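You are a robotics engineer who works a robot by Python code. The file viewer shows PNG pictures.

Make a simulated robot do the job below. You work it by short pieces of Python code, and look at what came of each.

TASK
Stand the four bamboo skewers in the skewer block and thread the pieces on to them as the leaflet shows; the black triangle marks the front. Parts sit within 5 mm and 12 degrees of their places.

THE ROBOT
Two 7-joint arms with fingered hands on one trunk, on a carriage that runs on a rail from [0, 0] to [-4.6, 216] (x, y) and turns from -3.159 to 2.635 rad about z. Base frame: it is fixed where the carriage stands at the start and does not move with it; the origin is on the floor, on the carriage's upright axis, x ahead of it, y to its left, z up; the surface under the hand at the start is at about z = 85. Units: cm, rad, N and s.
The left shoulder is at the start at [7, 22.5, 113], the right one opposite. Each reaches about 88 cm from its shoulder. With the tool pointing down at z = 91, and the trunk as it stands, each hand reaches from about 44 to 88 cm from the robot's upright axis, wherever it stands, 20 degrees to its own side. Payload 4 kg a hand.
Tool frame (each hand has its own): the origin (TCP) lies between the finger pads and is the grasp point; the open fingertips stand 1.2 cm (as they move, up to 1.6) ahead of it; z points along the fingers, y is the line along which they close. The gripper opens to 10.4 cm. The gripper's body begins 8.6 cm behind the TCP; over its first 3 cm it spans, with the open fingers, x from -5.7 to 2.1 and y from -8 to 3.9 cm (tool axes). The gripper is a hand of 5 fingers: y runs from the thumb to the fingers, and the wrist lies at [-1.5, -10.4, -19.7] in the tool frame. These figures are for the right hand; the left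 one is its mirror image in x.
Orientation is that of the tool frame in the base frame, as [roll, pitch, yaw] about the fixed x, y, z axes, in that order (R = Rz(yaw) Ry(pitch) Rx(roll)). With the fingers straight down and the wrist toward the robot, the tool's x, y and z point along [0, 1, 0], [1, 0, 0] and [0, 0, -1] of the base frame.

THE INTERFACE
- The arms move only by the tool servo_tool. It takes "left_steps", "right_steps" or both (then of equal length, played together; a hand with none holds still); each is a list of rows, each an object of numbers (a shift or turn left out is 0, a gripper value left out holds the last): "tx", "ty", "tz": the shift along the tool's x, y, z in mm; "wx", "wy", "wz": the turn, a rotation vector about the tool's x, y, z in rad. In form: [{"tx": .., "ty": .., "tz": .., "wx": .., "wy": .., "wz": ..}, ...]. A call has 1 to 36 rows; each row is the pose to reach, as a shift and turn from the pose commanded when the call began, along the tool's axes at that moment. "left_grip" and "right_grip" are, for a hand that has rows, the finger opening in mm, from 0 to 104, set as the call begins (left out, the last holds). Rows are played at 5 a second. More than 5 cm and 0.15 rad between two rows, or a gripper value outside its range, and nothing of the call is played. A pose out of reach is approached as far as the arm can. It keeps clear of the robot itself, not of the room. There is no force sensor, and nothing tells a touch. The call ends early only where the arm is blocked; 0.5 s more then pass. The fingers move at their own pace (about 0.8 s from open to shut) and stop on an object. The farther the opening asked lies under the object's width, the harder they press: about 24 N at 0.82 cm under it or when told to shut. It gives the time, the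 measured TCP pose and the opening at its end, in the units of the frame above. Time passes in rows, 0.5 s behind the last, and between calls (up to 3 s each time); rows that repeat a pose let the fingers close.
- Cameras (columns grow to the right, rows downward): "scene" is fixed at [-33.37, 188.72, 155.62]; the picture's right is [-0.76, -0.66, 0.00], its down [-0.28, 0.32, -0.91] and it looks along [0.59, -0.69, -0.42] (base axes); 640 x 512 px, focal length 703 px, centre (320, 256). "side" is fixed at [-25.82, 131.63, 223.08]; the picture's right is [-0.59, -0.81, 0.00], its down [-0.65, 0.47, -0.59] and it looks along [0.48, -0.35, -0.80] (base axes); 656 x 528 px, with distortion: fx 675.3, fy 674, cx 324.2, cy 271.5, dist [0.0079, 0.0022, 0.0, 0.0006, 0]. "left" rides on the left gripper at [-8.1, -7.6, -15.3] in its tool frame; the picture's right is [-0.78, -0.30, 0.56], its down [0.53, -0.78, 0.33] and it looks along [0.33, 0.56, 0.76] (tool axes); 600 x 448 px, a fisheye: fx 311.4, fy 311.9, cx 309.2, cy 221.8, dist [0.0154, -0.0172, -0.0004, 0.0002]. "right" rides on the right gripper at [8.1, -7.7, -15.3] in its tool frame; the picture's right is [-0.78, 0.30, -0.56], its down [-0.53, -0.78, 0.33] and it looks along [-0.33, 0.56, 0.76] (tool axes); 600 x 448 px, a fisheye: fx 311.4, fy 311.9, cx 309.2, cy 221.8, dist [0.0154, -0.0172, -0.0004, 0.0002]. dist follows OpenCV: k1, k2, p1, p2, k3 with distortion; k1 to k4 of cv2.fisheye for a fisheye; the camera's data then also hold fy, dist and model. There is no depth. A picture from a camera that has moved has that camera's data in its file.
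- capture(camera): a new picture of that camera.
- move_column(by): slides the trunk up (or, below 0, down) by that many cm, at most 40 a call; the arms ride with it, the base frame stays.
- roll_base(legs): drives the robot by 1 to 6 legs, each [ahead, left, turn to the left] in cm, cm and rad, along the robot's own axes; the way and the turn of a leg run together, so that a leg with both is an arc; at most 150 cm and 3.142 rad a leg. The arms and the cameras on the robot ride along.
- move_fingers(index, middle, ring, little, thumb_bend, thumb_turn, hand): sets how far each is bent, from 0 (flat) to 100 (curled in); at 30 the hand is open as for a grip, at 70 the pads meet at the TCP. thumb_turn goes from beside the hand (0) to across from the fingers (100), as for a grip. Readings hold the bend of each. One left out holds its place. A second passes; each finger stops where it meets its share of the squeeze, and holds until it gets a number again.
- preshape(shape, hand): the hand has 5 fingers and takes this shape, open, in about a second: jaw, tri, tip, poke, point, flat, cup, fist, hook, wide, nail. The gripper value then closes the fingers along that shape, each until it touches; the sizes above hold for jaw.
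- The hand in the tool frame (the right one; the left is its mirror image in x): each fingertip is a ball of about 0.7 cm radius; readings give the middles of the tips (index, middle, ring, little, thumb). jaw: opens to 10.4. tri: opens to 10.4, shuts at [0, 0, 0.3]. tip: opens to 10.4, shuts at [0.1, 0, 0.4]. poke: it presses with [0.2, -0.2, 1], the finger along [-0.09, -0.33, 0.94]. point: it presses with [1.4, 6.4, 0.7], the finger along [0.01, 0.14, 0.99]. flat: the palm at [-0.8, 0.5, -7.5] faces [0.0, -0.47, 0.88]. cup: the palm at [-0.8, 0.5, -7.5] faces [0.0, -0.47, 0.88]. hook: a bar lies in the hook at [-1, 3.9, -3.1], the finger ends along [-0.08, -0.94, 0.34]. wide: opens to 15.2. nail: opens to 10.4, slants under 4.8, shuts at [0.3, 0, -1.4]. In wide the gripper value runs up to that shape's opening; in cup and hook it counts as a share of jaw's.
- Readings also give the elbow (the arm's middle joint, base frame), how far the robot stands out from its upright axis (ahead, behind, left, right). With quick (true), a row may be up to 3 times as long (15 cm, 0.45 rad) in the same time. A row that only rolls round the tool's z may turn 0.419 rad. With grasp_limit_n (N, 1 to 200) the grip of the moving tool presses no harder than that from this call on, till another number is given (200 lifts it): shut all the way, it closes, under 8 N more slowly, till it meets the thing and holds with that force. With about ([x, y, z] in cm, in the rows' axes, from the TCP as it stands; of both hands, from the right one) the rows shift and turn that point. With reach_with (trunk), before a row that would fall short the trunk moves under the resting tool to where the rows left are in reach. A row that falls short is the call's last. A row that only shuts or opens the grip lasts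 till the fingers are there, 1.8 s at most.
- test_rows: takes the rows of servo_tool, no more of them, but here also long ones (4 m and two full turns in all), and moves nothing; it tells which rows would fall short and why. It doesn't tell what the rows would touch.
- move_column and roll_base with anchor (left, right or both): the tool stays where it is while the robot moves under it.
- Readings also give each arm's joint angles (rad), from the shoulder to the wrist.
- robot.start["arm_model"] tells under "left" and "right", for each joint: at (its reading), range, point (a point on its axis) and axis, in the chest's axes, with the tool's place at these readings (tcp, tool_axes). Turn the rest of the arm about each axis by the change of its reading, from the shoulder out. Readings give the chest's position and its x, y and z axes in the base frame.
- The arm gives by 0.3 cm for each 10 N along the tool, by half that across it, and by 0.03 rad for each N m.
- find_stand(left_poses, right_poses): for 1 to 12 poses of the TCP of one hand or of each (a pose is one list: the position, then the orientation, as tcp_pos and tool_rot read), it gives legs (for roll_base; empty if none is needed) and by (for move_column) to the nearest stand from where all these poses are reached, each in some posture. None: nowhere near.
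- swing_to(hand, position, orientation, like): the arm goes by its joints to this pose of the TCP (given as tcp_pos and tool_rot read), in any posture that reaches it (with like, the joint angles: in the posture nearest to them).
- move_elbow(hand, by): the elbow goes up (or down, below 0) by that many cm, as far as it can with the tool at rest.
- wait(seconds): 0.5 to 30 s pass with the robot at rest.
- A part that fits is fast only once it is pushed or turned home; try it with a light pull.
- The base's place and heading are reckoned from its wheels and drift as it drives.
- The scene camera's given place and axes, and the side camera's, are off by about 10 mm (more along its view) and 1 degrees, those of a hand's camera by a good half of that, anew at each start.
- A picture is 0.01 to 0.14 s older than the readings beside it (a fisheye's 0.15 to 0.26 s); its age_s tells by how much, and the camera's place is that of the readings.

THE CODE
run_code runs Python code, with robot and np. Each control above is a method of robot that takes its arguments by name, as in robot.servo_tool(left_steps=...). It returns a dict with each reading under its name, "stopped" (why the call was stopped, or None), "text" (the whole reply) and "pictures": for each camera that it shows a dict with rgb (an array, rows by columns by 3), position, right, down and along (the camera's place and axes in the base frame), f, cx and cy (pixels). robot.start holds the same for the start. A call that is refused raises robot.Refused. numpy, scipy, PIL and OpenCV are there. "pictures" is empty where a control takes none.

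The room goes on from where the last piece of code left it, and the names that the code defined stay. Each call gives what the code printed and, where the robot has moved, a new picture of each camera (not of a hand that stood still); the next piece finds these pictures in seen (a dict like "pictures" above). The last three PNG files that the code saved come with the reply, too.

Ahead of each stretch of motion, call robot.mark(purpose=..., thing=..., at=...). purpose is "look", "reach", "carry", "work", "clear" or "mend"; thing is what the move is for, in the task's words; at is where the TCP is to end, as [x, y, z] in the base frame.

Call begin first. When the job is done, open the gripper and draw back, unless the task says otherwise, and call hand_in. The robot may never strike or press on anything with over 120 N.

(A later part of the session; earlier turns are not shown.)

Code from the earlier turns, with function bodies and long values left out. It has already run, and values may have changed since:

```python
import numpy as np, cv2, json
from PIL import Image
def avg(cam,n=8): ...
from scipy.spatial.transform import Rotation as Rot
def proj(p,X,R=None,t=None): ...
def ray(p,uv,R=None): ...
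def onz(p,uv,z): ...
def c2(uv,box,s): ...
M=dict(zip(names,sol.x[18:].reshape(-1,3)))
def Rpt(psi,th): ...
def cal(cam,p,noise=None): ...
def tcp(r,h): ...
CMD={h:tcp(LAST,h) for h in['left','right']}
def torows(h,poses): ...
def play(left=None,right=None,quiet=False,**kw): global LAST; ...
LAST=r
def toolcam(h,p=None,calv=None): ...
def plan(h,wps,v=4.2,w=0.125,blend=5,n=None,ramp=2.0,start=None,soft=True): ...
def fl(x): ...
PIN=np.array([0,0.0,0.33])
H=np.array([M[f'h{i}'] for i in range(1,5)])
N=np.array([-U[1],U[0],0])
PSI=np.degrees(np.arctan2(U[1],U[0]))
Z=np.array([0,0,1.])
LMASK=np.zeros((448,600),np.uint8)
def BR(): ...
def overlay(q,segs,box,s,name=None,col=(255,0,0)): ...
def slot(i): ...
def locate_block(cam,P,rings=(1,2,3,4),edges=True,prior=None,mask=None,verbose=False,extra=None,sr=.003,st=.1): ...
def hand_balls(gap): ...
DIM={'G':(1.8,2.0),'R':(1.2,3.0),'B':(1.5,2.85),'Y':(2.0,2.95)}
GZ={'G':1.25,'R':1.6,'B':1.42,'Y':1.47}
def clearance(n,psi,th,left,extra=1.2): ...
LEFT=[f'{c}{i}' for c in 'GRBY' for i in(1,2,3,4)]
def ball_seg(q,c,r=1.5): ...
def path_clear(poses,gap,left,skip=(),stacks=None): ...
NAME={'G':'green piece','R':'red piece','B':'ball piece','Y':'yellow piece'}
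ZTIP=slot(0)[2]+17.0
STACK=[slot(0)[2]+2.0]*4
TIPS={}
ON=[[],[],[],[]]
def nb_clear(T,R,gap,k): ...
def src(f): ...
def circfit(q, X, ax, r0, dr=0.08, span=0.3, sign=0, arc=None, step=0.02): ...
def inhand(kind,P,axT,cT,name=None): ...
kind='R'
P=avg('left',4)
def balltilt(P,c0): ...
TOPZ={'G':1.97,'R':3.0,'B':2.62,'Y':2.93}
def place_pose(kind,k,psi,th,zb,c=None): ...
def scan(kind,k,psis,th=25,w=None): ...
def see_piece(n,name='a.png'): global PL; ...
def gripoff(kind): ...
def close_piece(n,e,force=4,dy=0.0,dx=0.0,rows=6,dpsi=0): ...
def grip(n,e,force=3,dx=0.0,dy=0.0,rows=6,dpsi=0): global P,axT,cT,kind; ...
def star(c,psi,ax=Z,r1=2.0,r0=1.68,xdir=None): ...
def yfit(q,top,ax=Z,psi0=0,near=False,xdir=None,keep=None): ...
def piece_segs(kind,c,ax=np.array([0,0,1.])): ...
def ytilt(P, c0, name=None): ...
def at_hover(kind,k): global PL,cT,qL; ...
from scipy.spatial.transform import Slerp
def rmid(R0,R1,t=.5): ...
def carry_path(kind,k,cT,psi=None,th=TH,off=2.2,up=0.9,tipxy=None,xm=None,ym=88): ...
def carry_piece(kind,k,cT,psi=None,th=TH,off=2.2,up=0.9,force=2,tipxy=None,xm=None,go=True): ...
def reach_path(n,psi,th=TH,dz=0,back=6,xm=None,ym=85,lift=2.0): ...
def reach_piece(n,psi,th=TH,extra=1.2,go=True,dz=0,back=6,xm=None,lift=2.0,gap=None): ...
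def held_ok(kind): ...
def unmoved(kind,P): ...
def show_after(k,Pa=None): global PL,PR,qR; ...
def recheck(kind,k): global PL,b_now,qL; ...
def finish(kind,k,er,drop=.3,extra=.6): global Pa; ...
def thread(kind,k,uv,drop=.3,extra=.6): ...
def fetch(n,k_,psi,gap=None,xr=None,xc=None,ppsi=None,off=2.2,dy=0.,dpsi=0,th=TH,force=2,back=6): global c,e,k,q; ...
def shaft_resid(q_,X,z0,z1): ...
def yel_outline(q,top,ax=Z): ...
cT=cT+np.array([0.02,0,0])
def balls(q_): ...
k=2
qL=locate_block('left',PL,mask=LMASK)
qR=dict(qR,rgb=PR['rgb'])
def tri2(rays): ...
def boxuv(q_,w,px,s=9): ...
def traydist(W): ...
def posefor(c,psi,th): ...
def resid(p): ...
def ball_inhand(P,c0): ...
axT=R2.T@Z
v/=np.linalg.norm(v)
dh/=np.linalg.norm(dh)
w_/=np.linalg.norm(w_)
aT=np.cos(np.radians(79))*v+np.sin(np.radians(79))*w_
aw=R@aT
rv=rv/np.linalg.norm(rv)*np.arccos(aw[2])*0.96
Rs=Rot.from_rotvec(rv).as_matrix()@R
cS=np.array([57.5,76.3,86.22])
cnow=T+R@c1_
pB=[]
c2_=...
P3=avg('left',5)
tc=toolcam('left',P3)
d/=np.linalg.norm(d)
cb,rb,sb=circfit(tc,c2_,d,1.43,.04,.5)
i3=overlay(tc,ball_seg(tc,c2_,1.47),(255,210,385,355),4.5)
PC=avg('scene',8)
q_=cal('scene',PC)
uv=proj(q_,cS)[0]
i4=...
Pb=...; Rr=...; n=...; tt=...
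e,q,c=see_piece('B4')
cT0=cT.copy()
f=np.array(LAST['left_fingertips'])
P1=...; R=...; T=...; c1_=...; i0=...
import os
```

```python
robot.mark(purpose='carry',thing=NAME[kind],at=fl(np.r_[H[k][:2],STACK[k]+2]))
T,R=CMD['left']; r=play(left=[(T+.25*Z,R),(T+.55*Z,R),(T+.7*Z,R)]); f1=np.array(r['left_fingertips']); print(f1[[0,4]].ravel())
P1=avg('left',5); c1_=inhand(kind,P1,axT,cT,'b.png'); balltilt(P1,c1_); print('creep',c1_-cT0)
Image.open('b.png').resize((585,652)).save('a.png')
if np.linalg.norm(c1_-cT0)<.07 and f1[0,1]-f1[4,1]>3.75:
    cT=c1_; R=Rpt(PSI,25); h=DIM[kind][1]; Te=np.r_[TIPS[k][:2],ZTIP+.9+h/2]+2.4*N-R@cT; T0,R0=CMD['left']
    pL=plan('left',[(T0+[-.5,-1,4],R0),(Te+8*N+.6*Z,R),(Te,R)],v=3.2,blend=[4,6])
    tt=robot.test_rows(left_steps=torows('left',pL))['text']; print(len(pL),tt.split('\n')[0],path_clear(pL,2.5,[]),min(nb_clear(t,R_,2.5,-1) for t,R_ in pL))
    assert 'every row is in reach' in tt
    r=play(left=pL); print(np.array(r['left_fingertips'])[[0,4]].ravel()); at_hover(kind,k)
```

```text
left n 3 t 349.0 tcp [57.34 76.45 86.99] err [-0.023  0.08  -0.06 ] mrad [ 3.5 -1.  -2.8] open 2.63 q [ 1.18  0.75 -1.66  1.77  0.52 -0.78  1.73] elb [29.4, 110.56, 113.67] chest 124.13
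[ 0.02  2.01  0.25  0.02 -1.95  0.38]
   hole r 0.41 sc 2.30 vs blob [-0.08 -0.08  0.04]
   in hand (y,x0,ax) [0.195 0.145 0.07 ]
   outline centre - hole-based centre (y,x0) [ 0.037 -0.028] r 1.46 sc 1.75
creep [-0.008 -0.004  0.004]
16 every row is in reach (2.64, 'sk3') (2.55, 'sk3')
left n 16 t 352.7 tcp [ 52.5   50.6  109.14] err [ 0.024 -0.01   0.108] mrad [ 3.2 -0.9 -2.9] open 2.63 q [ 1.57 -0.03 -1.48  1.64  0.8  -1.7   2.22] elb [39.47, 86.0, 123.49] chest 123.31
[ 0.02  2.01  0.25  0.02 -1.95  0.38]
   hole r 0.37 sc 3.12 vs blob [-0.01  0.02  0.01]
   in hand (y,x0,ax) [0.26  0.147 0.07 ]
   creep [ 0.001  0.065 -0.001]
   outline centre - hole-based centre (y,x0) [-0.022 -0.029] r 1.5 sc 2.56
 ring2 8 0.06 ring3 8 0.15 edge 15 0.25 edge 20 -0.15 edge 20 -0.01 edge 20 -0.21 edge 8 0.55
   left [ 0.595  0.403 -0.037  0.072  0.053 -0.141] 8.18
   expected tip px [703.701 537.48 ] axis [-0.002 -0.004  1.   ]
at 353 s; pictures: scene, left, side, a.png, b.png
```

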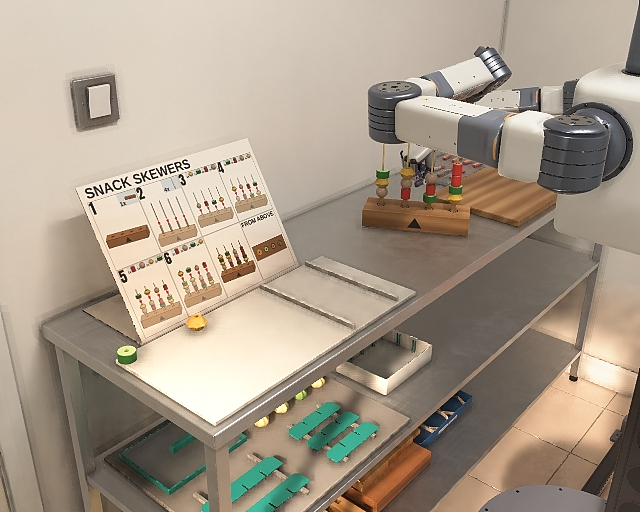

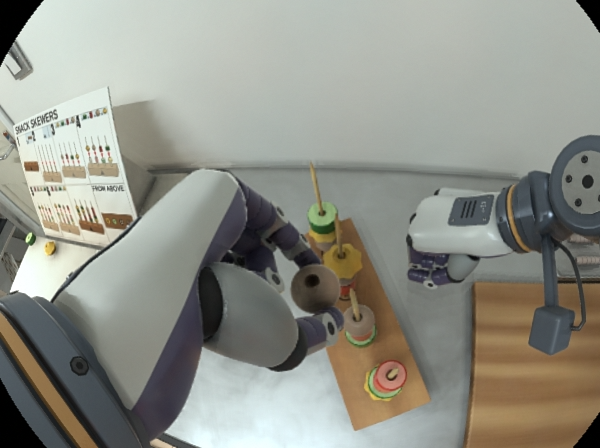

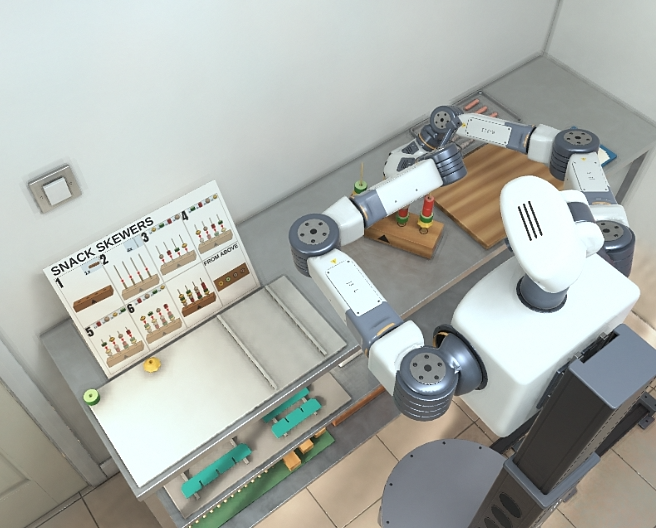

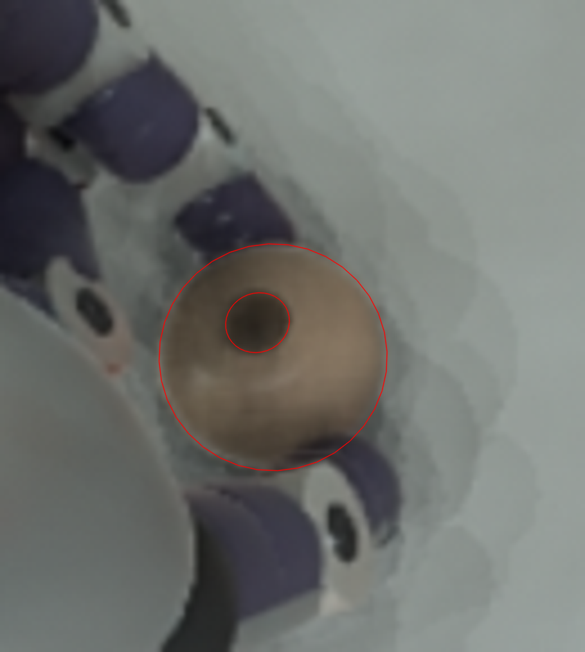

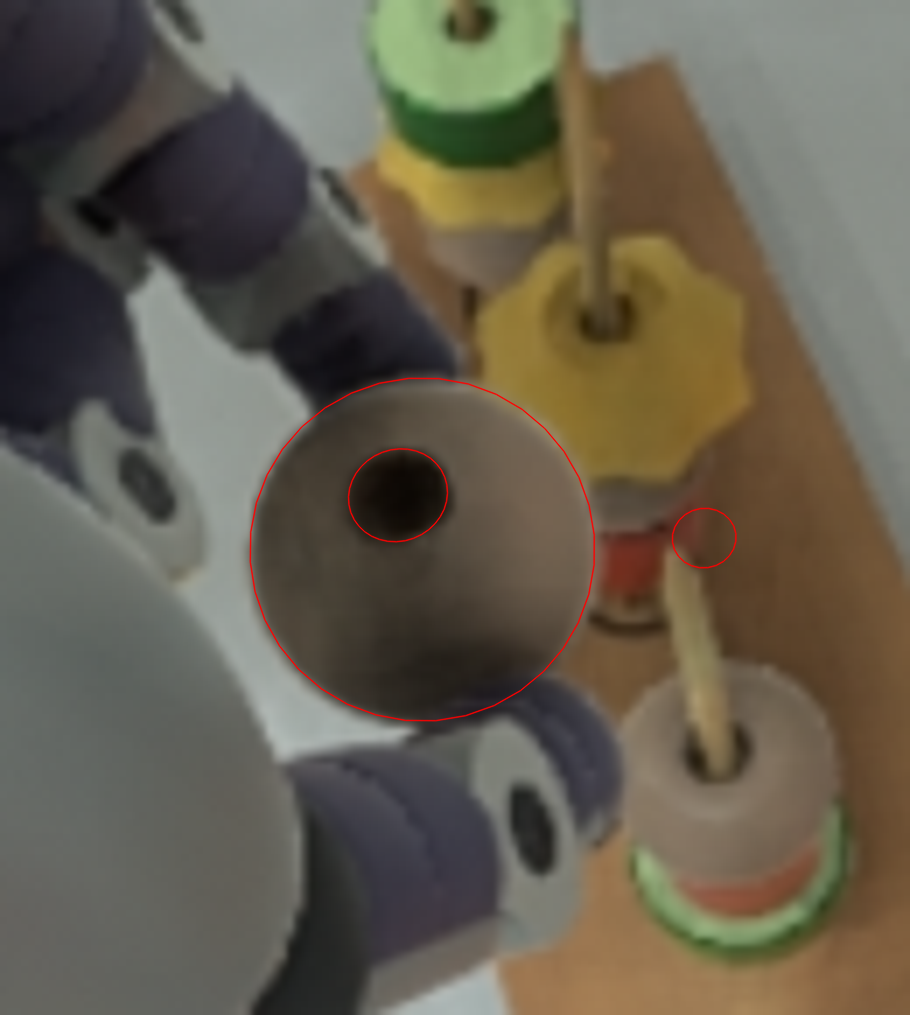

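```python
cT=cT+np.array([-.03,-.05,0])
thread(kind,k,(675,547),drop=.2,extra=.7)
print(STACK); scan('G',1,[24,29,33],w=2.7); scan('Y',0,[6.5,10,14],w=2.9)
```

```text
tip 3 lean (u,n) [-0.026  0.498]
left n 5 t 353.9 tcp [ 53.55  48.87 108.72] err [-0.014  0.101  0.206] mrad [ 3.2 -0.9 -2.9] open 2.63 q [ 1.62 -0.08 -1.53  1.54  0.86 -1.63  2.23] elb [39.36, 84.0, 124.43] chest 122.68
   bottom - tip (u,n,z) [0.071 0.05  0.45 ]
left n 8 t 355.6 tcp [ 53.58  48.68 104.26] err [-0.017  0.06  -0.004] mrad [ 0.1 -3.7 -3.5] open 2.45 q [ 1.55 -0.08 -1.58  1.54  0.78 -1.59  2.26] elb [39.07, 84.04, 121.98] chest 122.68
   piece moved in the hand by 0.02
  slide clear (0.82, 'R@4') open (0.52, 'R@4')
left n 5 t 357.1 tcp [ 53.78  48.51 100.82] err [ 0.065  0.12  -0.014] mrad [ 4.1 -0.4 -2.9] open 2.47 q [ 1.5  -0.09 -1.64  1.52  0.74 -1.55  2.29] elb [39.04, 83.96, 120.39] chest 122.52
   [-0.02, 2.0, 0.38] [-0.08, -1.78, 0.3]
left n 1 t 358.6 tcp [ 53.78  48.51 100.86] err [0.065 0.12  0.026] mrad [ 4.9 -2.  -3.1] open 3.47 q [ 1.5  -0.09 -1.64  1.52  0.74 -1.55  2.29] elb [39.01, 83.8, 120.61] chest 122.52
[np.float64(98.89332892612897), np.float64(99.87332892612896), np.float64(101.72332892612896), np.float64(102.32332892612897)]
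G 1 24 slide (0.95, 'sk2') open (0.82, 'B@3') back N (0.82, 'B@3')
G 1 29 slide (0.93, 'sk3') open (0.73, 'sk3') back N (0.73, 'sk3')
G 1 33 slide (0.63, 'sk3') open (0.41, 'sk3') back N (0.41, 'sk3')
Y 0 6.5 slide (1.11, 'sk1') open (1.2, 'sk1') back N (1.2, 'sk1')
Y 0 10 slide (1.12, 'sk1') open (1.19, 'sk1') back N (1.19, 'sk1')
Y 0 14 slide (1.12, 'sk1') open (1.18, 'sk1') back N (1.18, 'sk1')
at 359 s; pictures: scene, left, side, a.png
```

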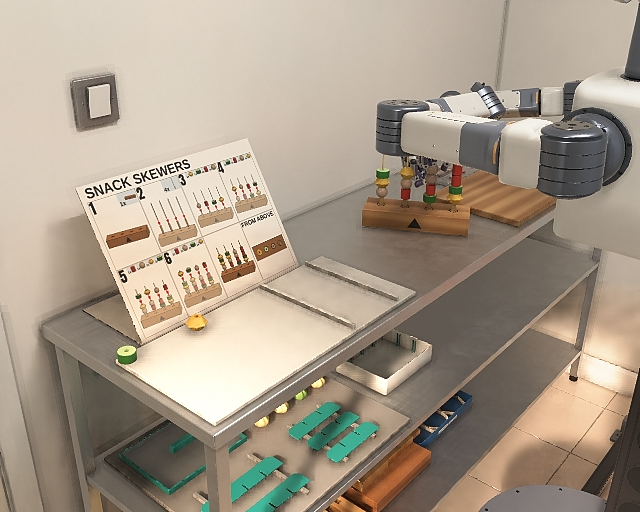

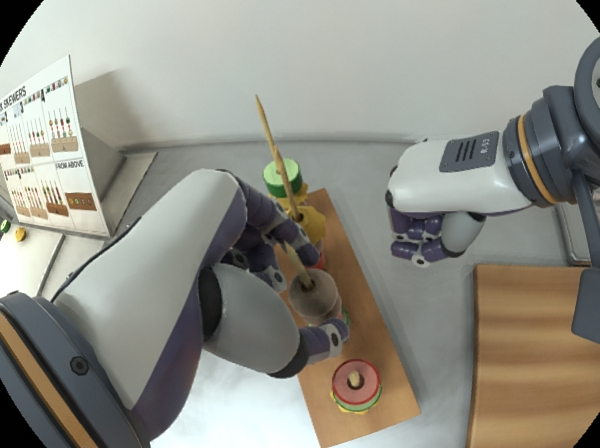

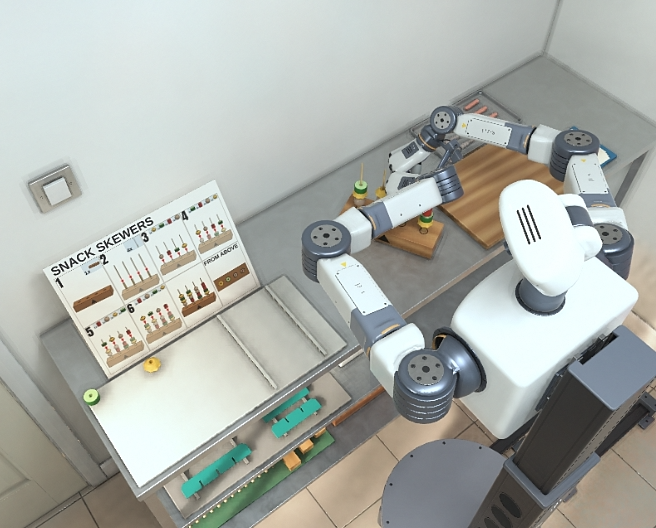

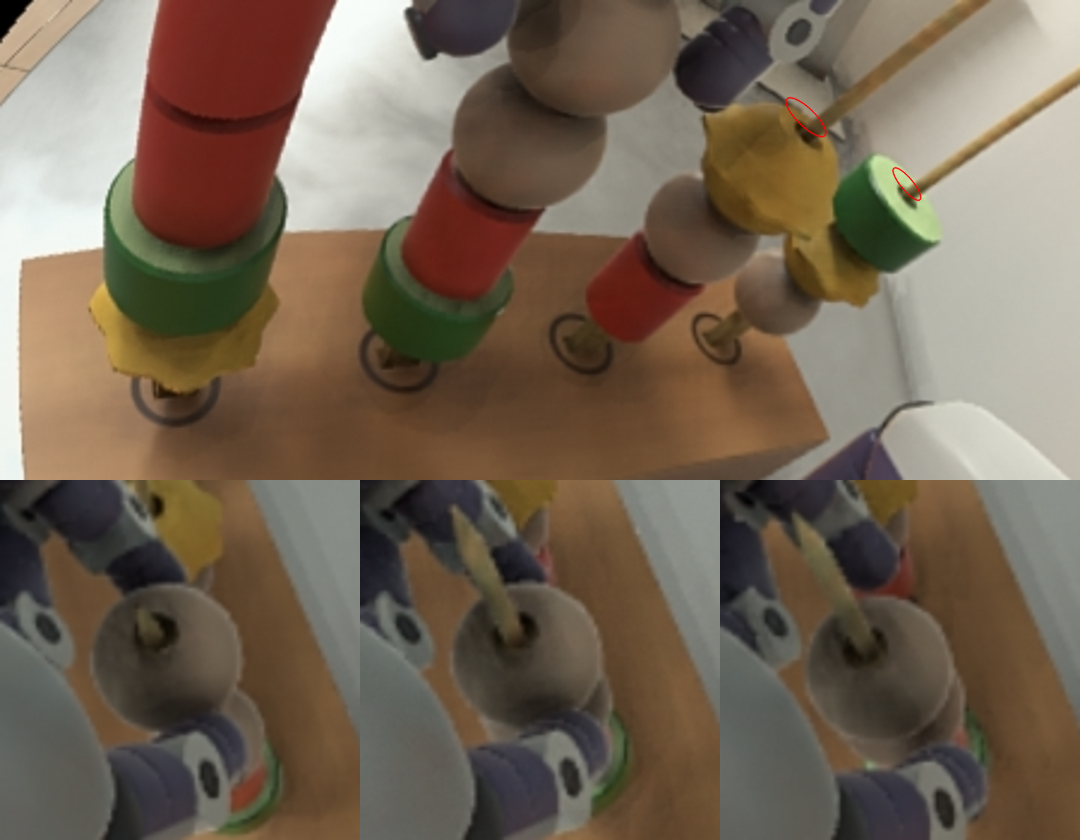

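```python
cl=nb_clear(*CMD['left'],4.2,2); print(cl, 'Y1' in LEFT, LEFT)
_=reach_piece('G2',50,gap=4.2,go=False)
def held_ok(kind):
    x0=np.cross(axT,[0,1,0]); d=cT-PIN; f=np.array(LAST['left_fingertips']); g=f[0,1]-f[4,1]; ok=abs(d@x0)<.2 and abs(d[1])<.45 and g>{'R':3.2,'B':3.75,'Y':3.9,'G':4.05}[kind] and g<4.9
    print('   held ok' if ok else '   CHECK GRIP',g); return ok
if cl[0]>.15:
    fetch('G2',1,50,gap=4.2,off=2.7,dy=.05,ppsi=26,force=3)
```

```text
(0.27, 'R@4') True ['G2', 'Y1']
G2 26 every row is in reach clear (4.73, 'leaf') own (0.38, 'G2') block [(0.47, 'B@3'), (2.58, 'B@3'), (5.71, 'B@3'), (8.75, 'B@3')]
G2 26 every row is in reach clear (4.73, 'leaf') own (0.38, 'G2') block [(0.47, 'B@3'), (2.58, 'B@3'), (5.71, 'B@3'), (8.75, 'B@3')]
left n 26 t 364.9 tcp [ 57.82 134.65  87.3 ] err [-0.118  0.163  0.111] mrad [-0.1 -0.7  0.7] open 4.11 q [ 1.19  1.23 -1.67  0.88  1.82 -0.38  0.6 ] elb [17.47, 120.38, 117.4] chest 122.85
   hole r 0.42 sc 2.45 vs blob [ 0.06 -0.07  0.  ] | rim r 1.59 sc 2.83 d [-0.03  0.03  0.  ]
  moved from map [ 0.06  -0.029  0.   ] centre - pin (y,x0,z) [ 0.024 -0.169 -0.252]
left n 6 t 366.4 tcp [ 58.11 134.47  87.34] err [0.059 0.112 0.188] mrad [-1.5  0.4  0.9] open 2.94 q [ 1.19  1.22 -1.67  0.88  1.81 -0.38  0.61] elb [17.99, 119.95, 117.31] chest 122.85
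  shift [ 0.113 -0.128 -0.037] tips [ 0.06  1.92  0.38  0.   -2.42  0.3 ] gap 4.34
   hole r 0.41 sc 2.47 vs blob [-0.05 -0.06  0.03] | rim r 1.59 sc 3.03 d [ 0.04 -0.01 -0.02]
   in hand (y,x0,ax) [-0.227  0.166 -0.215]
   held ok 4.34
25 every row is in reach clear (2.97, 'sk2')
left n 25 t 372.5 tcp [ 57.97  53.95 108.99] err [-0.062  0.121 -0.062] mrad [ 1.3 -2.  -5.5] open 2.72 q [ 1.68  0.08 -1.6   1.57  0.92 -1.44  2.13] elb [39.32, 89.77, 126.79] chest 122.89
  tips [ 0.01  2.    0.48  0.04 -2.28  0.33]
   hole r 0.40 sc 3.03 vs blob [-0.   -0.03  0.  ] | rim r 1.57 sc 3.00 d [ 0.03  0.   -0.01]
   in hand (y,x0,ax) [-0.137  0.147 -0.215]
   creep [-0.017  0.09   0.008]
 ring1 10 0.09 ring2 19 0.05 edge 13 0.25 edge 6 0.33 edge 20 -0.13 edge 20 0.11 edge 4 0.19
   left [ 0.059 -0.621  0.078  0.067  0.02   0.022] 5.17
   expected tip px [742.755 549.41 ] axis [-0.003 -0.003  1.   ]
at 373 s; pictures: scene, left, side, a.png, b.png
```

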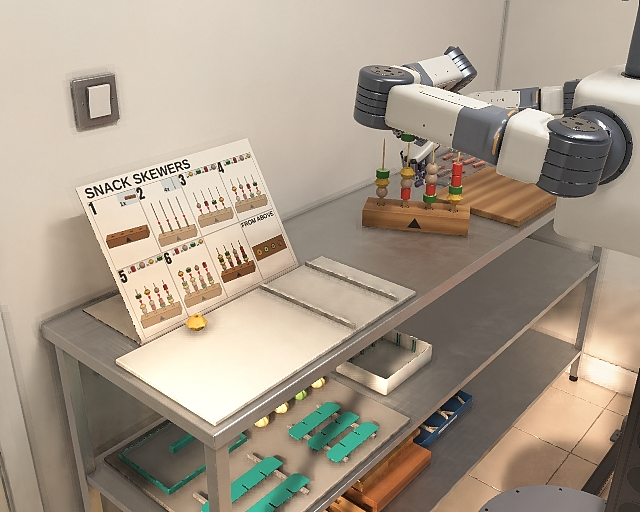

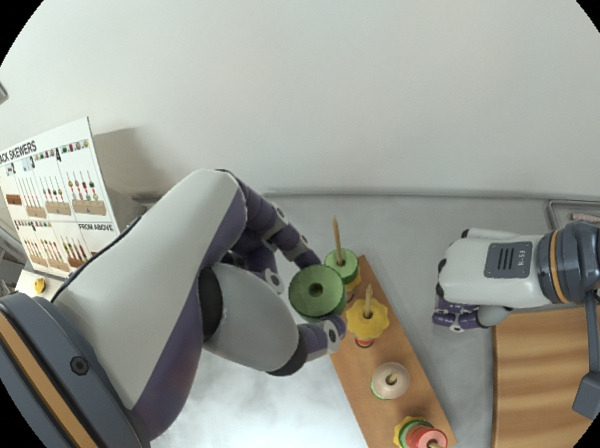

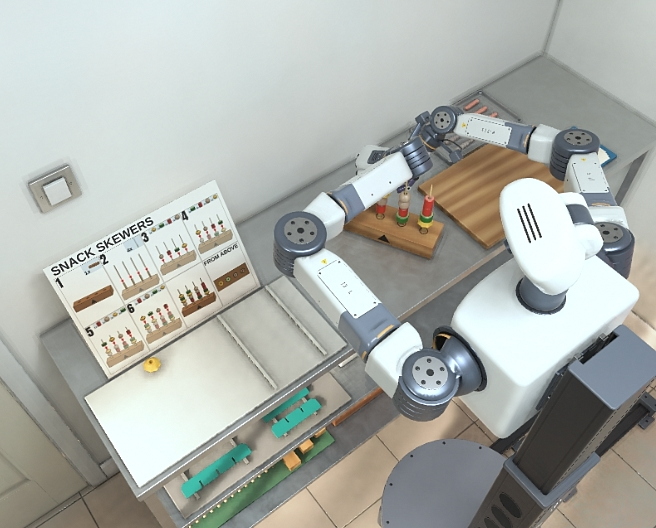

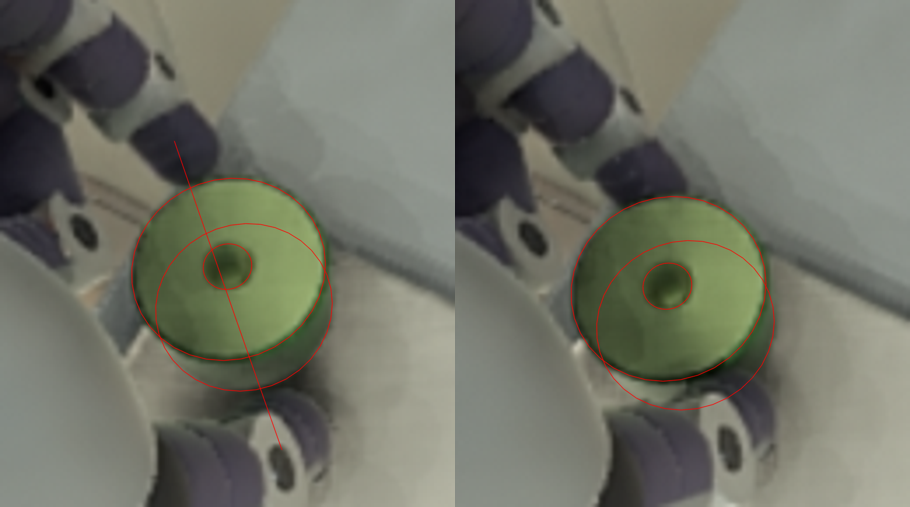

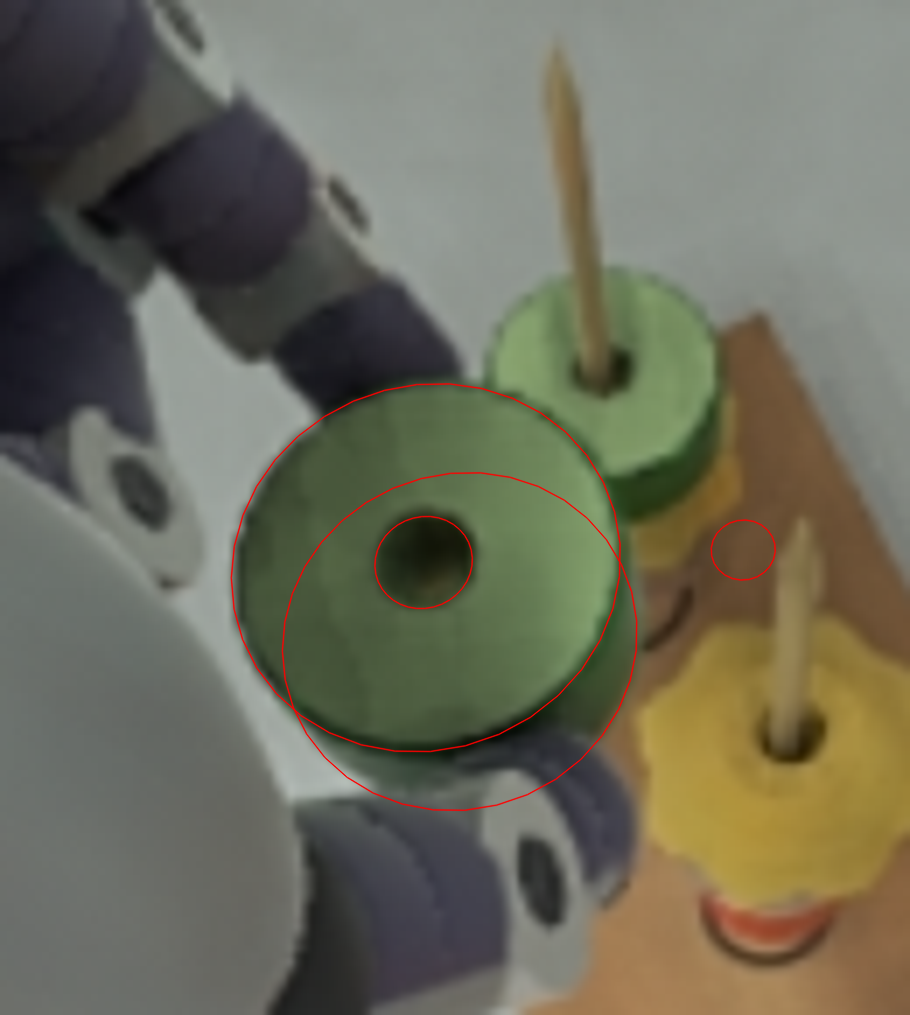

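```python
tipk0=onz(qL,c2((557,40),(255,210),7),ZTIP); TIPS[0]=tipk0; print((BR().T@(tipk0-slot(0)))[:2])
thread(kind,k,(803,522),drop=.2,extra=.6)
print([(p,round(float(clearance('Y1',p,25,LEFT,.7)[0]),2)) for p in (22,67)]); scan('Y',0,[6.5,10,14],w=2.9)
```

```text
[ 0.003 -0.59 ]
  tip 2 lean (u,n) [-0.042 -0.562]
left n 6 t 374.1 tcp [ 59.46  50.95 108.49] err [-0.19   0.078 -0.103] mrad [ 4.4 -1.5  1.9] open 2.77 q [ 1.66 -0.02 -1.6   1.42  0.92 -1.42  2.09] elb [39.23, 86.31, 126.13] chest 122.87
   bottom - tip (u,n,z) [0.026 0.011 0.407]
left n 7 t 375.9 tcp [ 59.47  51.05 104.72] err [-0.122  0.095 -0.196] mrad [ 4.4 -1.5  1.9] open 2.77 q [ 1.63 -0.02 -1.65  1.42  0.88 -1.38  2.13] elb [39.16, 86.5, 124.42] chest 122.52
   piece moved in the hand by 0.03
  slide clear (1.02, 'sk3') open (0.93, 'sk3')
left n 5 t 377.3 tcp [ 59.38  51.25 101.67] err [-0.089  0.045  0.064] mrad [ 4.4 -1.5  1.9] open 2.81 q [ 1.57 -0.01 -1.68  1.43  0.82 -1.36  2.16] elb [39.46, 86.58, 122.26] chest 122.52
   [0.01, 2.0, 0.48] [-0.16, -2.29, 0.24]
left n 1 t 378.7 tcp [ 59.38  51.25 101.67] err [-0.089  0.045  0.064] mrad [ 4.4 -1.5  1.9] open 3.6 q [ 1.57 -0.01 -1.68  1.43  0.82 -1.36  2.16] elb [39.48, 86.41, 122.37] chest 122.52
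[(22, 1.18), (67, 2.54)]
Y 0 6.5 slide (0.86, 'sk1') open (0.92, 'G@2') back N (0.92, 'G@2')
Y 0 10 slide (0.9, 'sk1') open (0.81, 'G@2') back N (0.81, 'G@2')
Y 0 14 slide (0.94, 'sk1') open (0.68, 'G@2') back N (0.68, 'G@2')
at 379 s; pictures: scene, left, side, a.png
```

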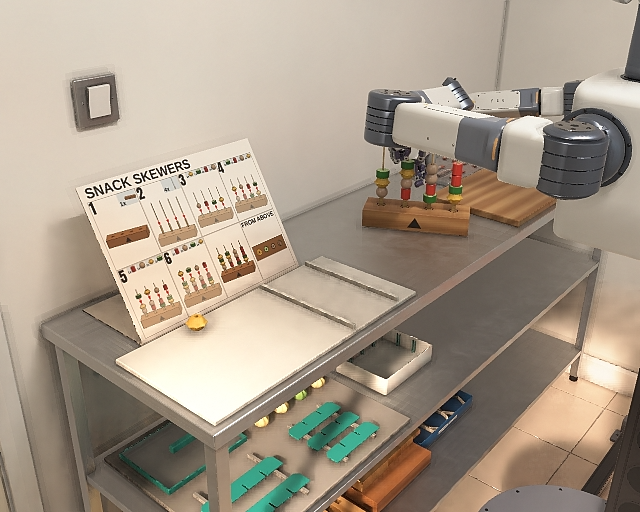

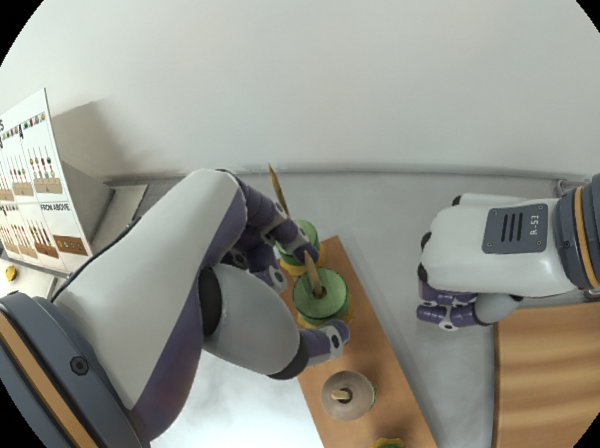

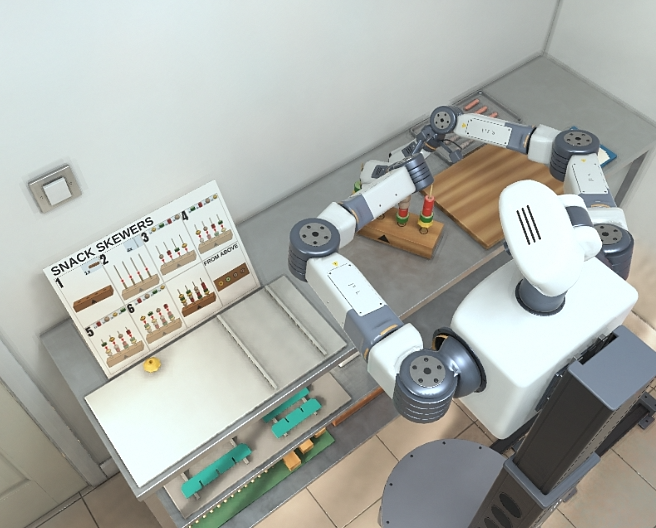

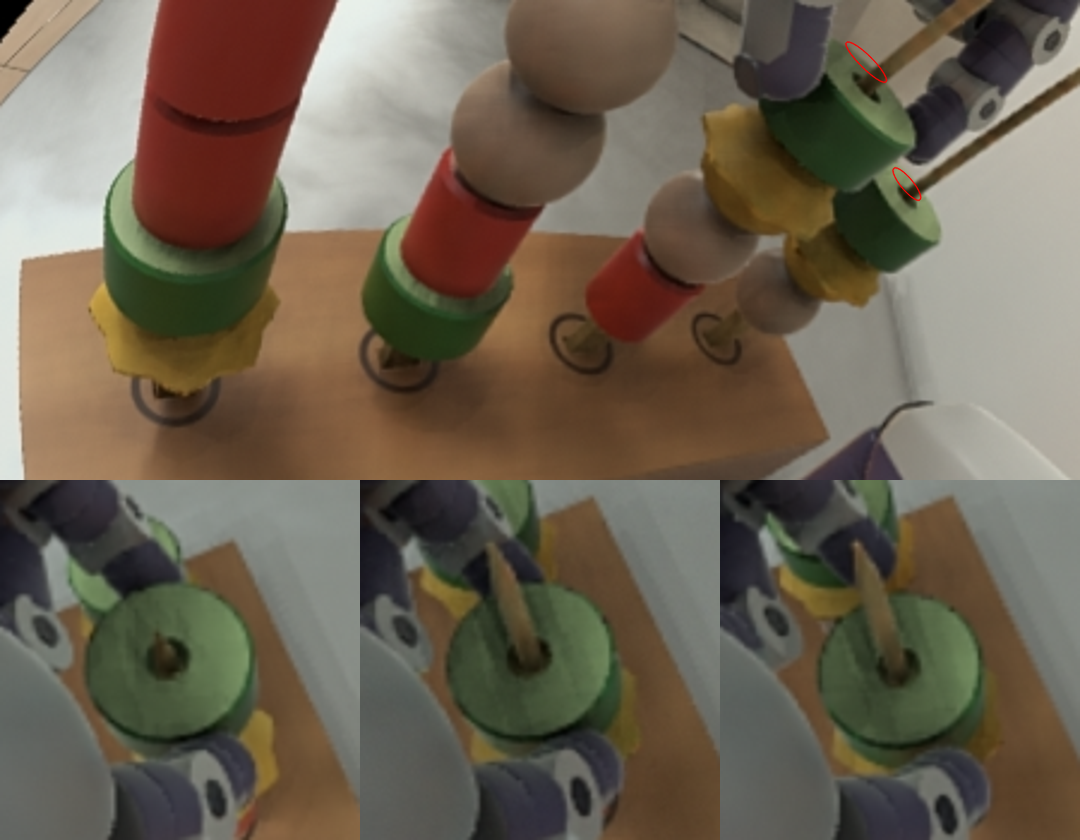

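```python
GZ['Y']=1.47
cl=nb_clear(*CMD['left'],4.7,1); print(cl)
if cl[0]>.15:
    fetch('Y1',0,22,gap=4.7,ppsi=8,off=3.0,force=3,dy=.1)
```

```text
(0.75, 'B@3')
Y1 22 every row is in reach clear (1.13, 'leaf') own (0.23, 'Y1') block [(0.52, 'G@2'), (2.16, 'G@2'), (5.28, 'G@2'), (8.57, 'G@2')]
left n 22 t 383.6 tcp [ 56.93 120.07  87.41] err [-0.064  0.083 -0.049] mrad [ 0.5 -0.4 -2.5] open 4.55 q [ 1.26  1.3  -1.75  1.24  2.07 -0.37  0.12] elb [15.54, 121.25, 119.59] chest 122.98
   hole r 0.40 sc 2.84 vs blob [0.03 0.01 0.  ]
  moved from map [ 0.041 -0.058  0.   ] centre - pin (y,x0,z) [-0.002 -0.141  0.15 ]
   lobes [  1.263   1.894   0.098 -37.052] 0.02468655606770938 turn 8.447986934812839
left n 6 t 385.2 tcp [ 57.04 119.97  87.57] err [0.012 0.122 0.11 ] mrad [0.5 1.9 1.4] open 2.45 q [ 1.46  1.3  -2.02  1.32  1.72 -0.28  0.61] elb [15.83, 120.96, 121.15] chest 122.95
  shift [ 0.05  -0.132  0.   ] tips [-0.04  1.93  0.35  0.02 -2.27  0.25] gap 4.2
   hole r 0.41 sc 2.60 vs blob [-0.04  0.04  0.02]
   in hand (y,x0,ax) [-0.217  0.028  0.15 ]
   held ok 4.2
21 every row is in reach clear (2.65, 'sk1')
left n 21 t 389.7 tcp [ 63.39  56.46 109.  ] err [-0.096 -0.073 -0.012] mrad [-1.1 -4.3 -3.5] open 2.41 q [ 1.77  0.2  -1.74  1.44  1.13 -1.    1.72] elb [38.56, 93.91, 128.94] chest 122.75
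  tips [-0.04  1.93  0.35 -0.08 -2.17  0.25]
   hole r 0.41 sc 2.55 vs blob [-0.06  0.06  0.03]
   in hand (y,x0,ax) [-0.156  0.015  0.15 ]
   creep [-0.012  0.061  0.005]
   rim - hole-based centre (y,x0) [ 0.025 -0.016] r 1.86 lobes from tool y 23.9 cost 0.013
 ring1 13 0.07 ring2 11 0.13 ring4 8 0.03 edge 7 0.23 edge 16 0.26 edge 20 -0.22 edge 16 -0.08
   left [ 1.789  0.378  1.605 -0.031  0.082  0.111] 5.93
   expected tip px [723.838 454.352] axis [-0.002 -0.003  1.   ]
at 390 s; pictures: scene, left, side, a.png, b.png
```

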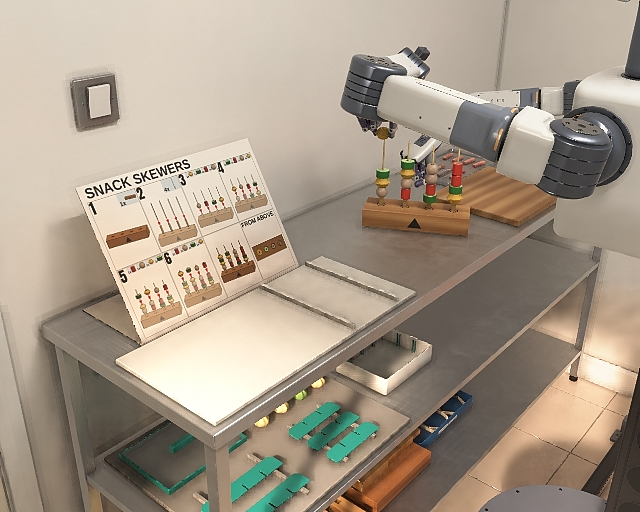

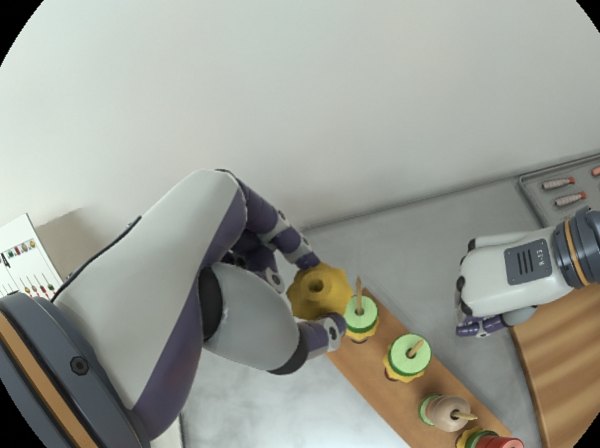

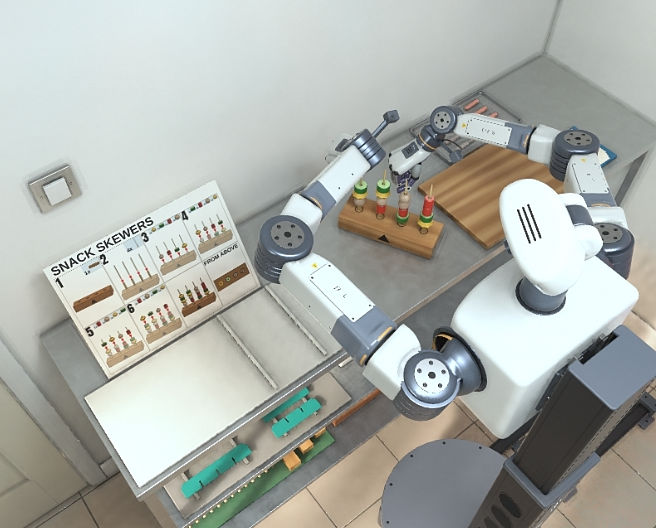

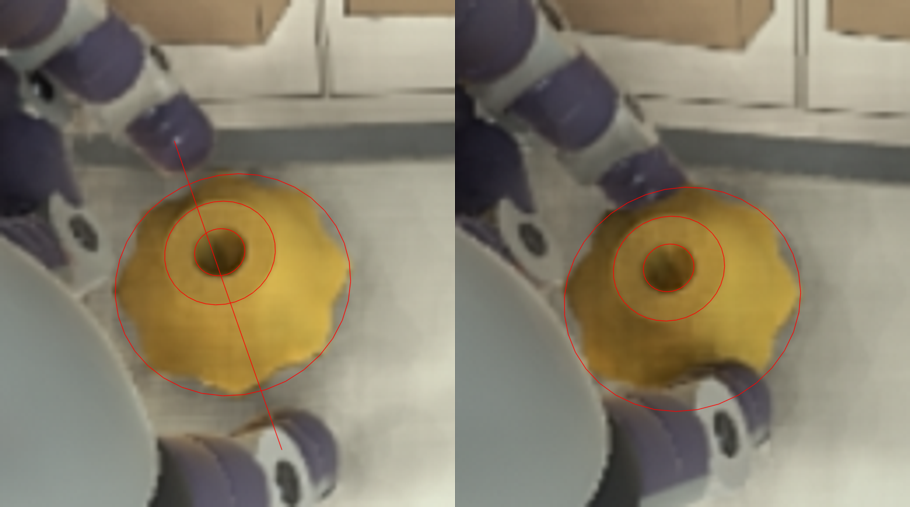

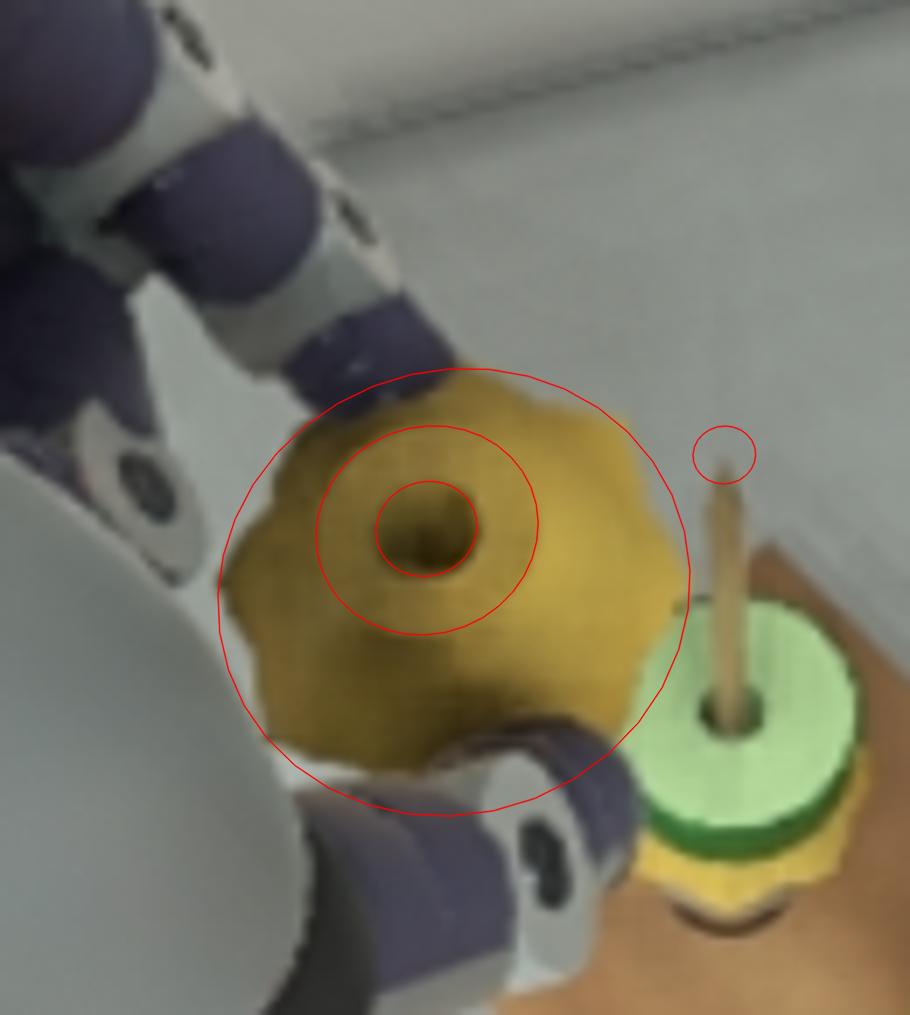

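```python
qH=dict(qL); cT=cT+np.array([0,.03,0])
thread(kind,k,(723,466),drop=.15,extra=.3)
```

```text
tip 1 lean (u,n) [-0.073 -0.503]
left n 6 t 391.3 tcp [ 64.8   54.08 108.39] err [-0.057  0.13  -0.078] mrad [-1.2 -3.5 -1.9] open 2.41 q [ 1.76  0.11 -1.75  1.32  1.15 -0.98  1.69] elb [38.79, 90.77, 128.43] chest 122.71
   bottom - tip (u,n,z) [ 0.028 -0.038  0.365]
left n 8 t 393.2 tcp [ 64.79  54.21 104.07] err [ 0.005  0.137 -0.113] mrad [-1.2 -3.5 -1.9] open 2.39 q [ 1.7   0.11 -1.8   1.33  1.08 -0.93  1.74] elb [38.93, 90.47, 126.35] chest 122.51
   rim - hole-based centre (y,x0) [0.007 0.014] r 1.86 lobes from tool y 23.1 cost 0.022
   piece moved in the hand by 0.02
  slide clear (1.1, 'G@2') open (1.01, 'G@2')
left n 5 t 394.6 tcp [ 64.56  54.42 100.42] err [-0.123  0.106 -0.073] mrad [-0.1 -4.2 -3.5] open 2.42 q [ 1.64  0.11 -1.82  1.33  1.   -0.9   1.78] elb [39.22, 90.71, 123.92] chest 122.51
   [-0.04, 1.93, 0.35] [0.0, -2.14, 0.28]
left n 1 t 396.1 tcp [ 64.57  54.45 100.44] err [-0.113  0.136 -0.053] mrad [-0.1 -4.2 -1.5] open 4.05 q [ 1.64  0.11 -1.82  1.33  1.   -0.9   1.78] elb [39.07, 91.11, 123.94] chest 122.51
at 396 s; pictures: scene, left, side, a.png
```

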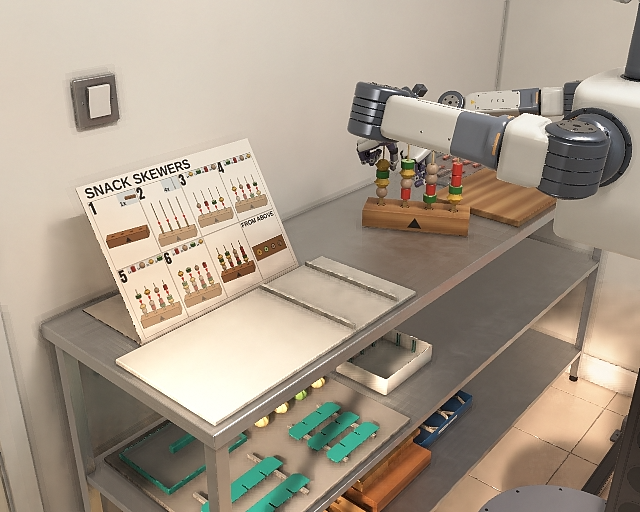

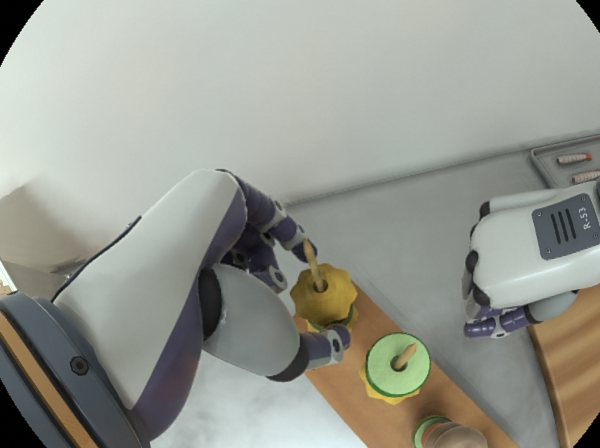

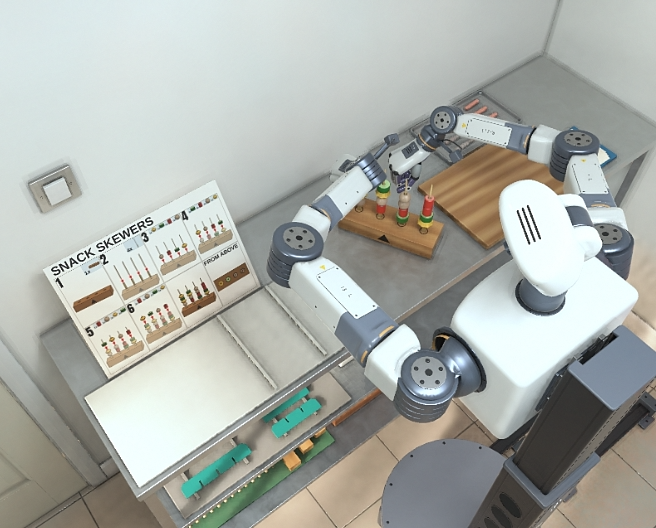

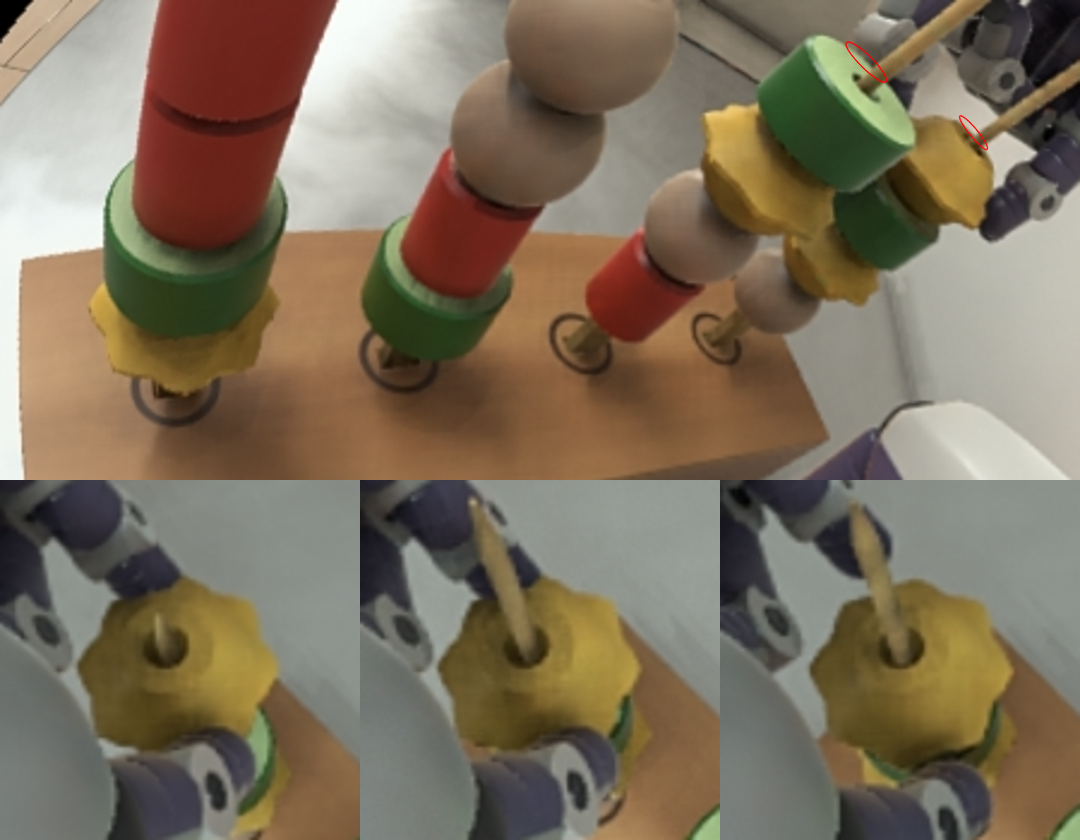

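```python
PL=avg('left',10); qL=locate_block('left',PL,mask=LMASK,verbose=True); PR=avg('right',10); qR2=locate_block('right',PR,prior=qR,verbose=True)
print(ON,np.round(STACK,2))
def cyl_segs(q_,kind,c):
    return ball_seg(q_,c,1.46) if kind=='B' else piece_segs(kind,c)
def tops(q_,js):
    out={}
    for j in js:
        kind_=ON[j][-1]; t0=np.r_[slot(j)[:2],STACK[j]-.1]
        if kind_ in 'GR': t,r_,sc=circfit(q_,t0,Z,DIM[kind_][0]-.04,.06,.7,step=.025)
        elif kind_=='B':
            c0=t0-1.25*Z; d=q_['position']-c0; d/=np.linalg.norm(d); t,r_,sc=circfit(q_,c0,d,1.46,.05,.7,step=.025); t=onz(q_,proj(q_,t)[0],c0[2])
        else: t,r_,sc=circfit(q_,t0,Z,.41,.03,.6,sign=1)
        out[j]=t; print('  stack',j+1,kind_,'offset (u,n)',(BR().T@(t-t0))[:2].round(2),'r',round(r_,2),'sc',round(sc,2))
    return out
an=np.linspace(0,2*np.pi,25); ring=lambda c,r_:c+r_*np.c_[np.cos(an),np.sin(an),0*an]
print('hover view'); tH=tops(qH,[1,2]); print('now'); tN=tops(qL,[0,1]); print('right'); tR=tops(qR2,[0,1])
i1=overlay(qH,[ring(np.r_[slot(j)[:2],STACK[j]-.1],.5) for j in range(1,4)]+[ring(t,.2) for t in tH.values()],(370,310,530,448),5)
i2=overlay(qL,[ring(np.r_[slot(j)[:2],STACK[j]-.1],.5) for j in range(0,3)]+[ring(t,.2) for t in tN.values()],(280,235,460,405),4.06)
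Image.fromarray(np.hstack([i1[:690],i2[:690]])).save('a.png')
```

```text
edge 13 0.32 edge 16 -0.14 edge 18 -0.13
   left [ 0.148  0.351  2.207 -0.021  0.038  0.236] 7.99
 ring1 40 0.07 ring2 36 0.07 ring3 25 0.04 ring4 21 0.05 edge 10 -0.03 edge 8 0.01 edge 20 -0.03 edge 11 -0.16
   right [ 0.156 -0.497  0.161 -0.002  0.001 -0.011] 6.72
[['B', 'Y', 'G', 'Y'], ['R', 'B', 'Y', 'G'], ['G', 'R', 'B', 'B'], ['Y', 'G', 'R', 'R']] [101.51 101.84 101.72 102.32]
hover view
  stack 2 G offset (u,n) [-0.02 -0.36] r 1.54 sc 2.81
  stack 3 B offset (u,n) [0.   0.44] r 1.51 sc 1.66
now
  stack 1 Y offset (u,n) [-0.15 -0.21] r 0.42 sc 2.71
  stack 2 G offset (u,n) [-0.1  -0.38] r 1.53 sc 3.31
right
  stack 1 Y offset (u,n) [-0.51 -0.52] r 0.38 sc 2.06
  stack 2 G offset (u,n) [ 0.29 -0.52] r 1.5 sc 0.99
at 396 s; pictures: a.png
```

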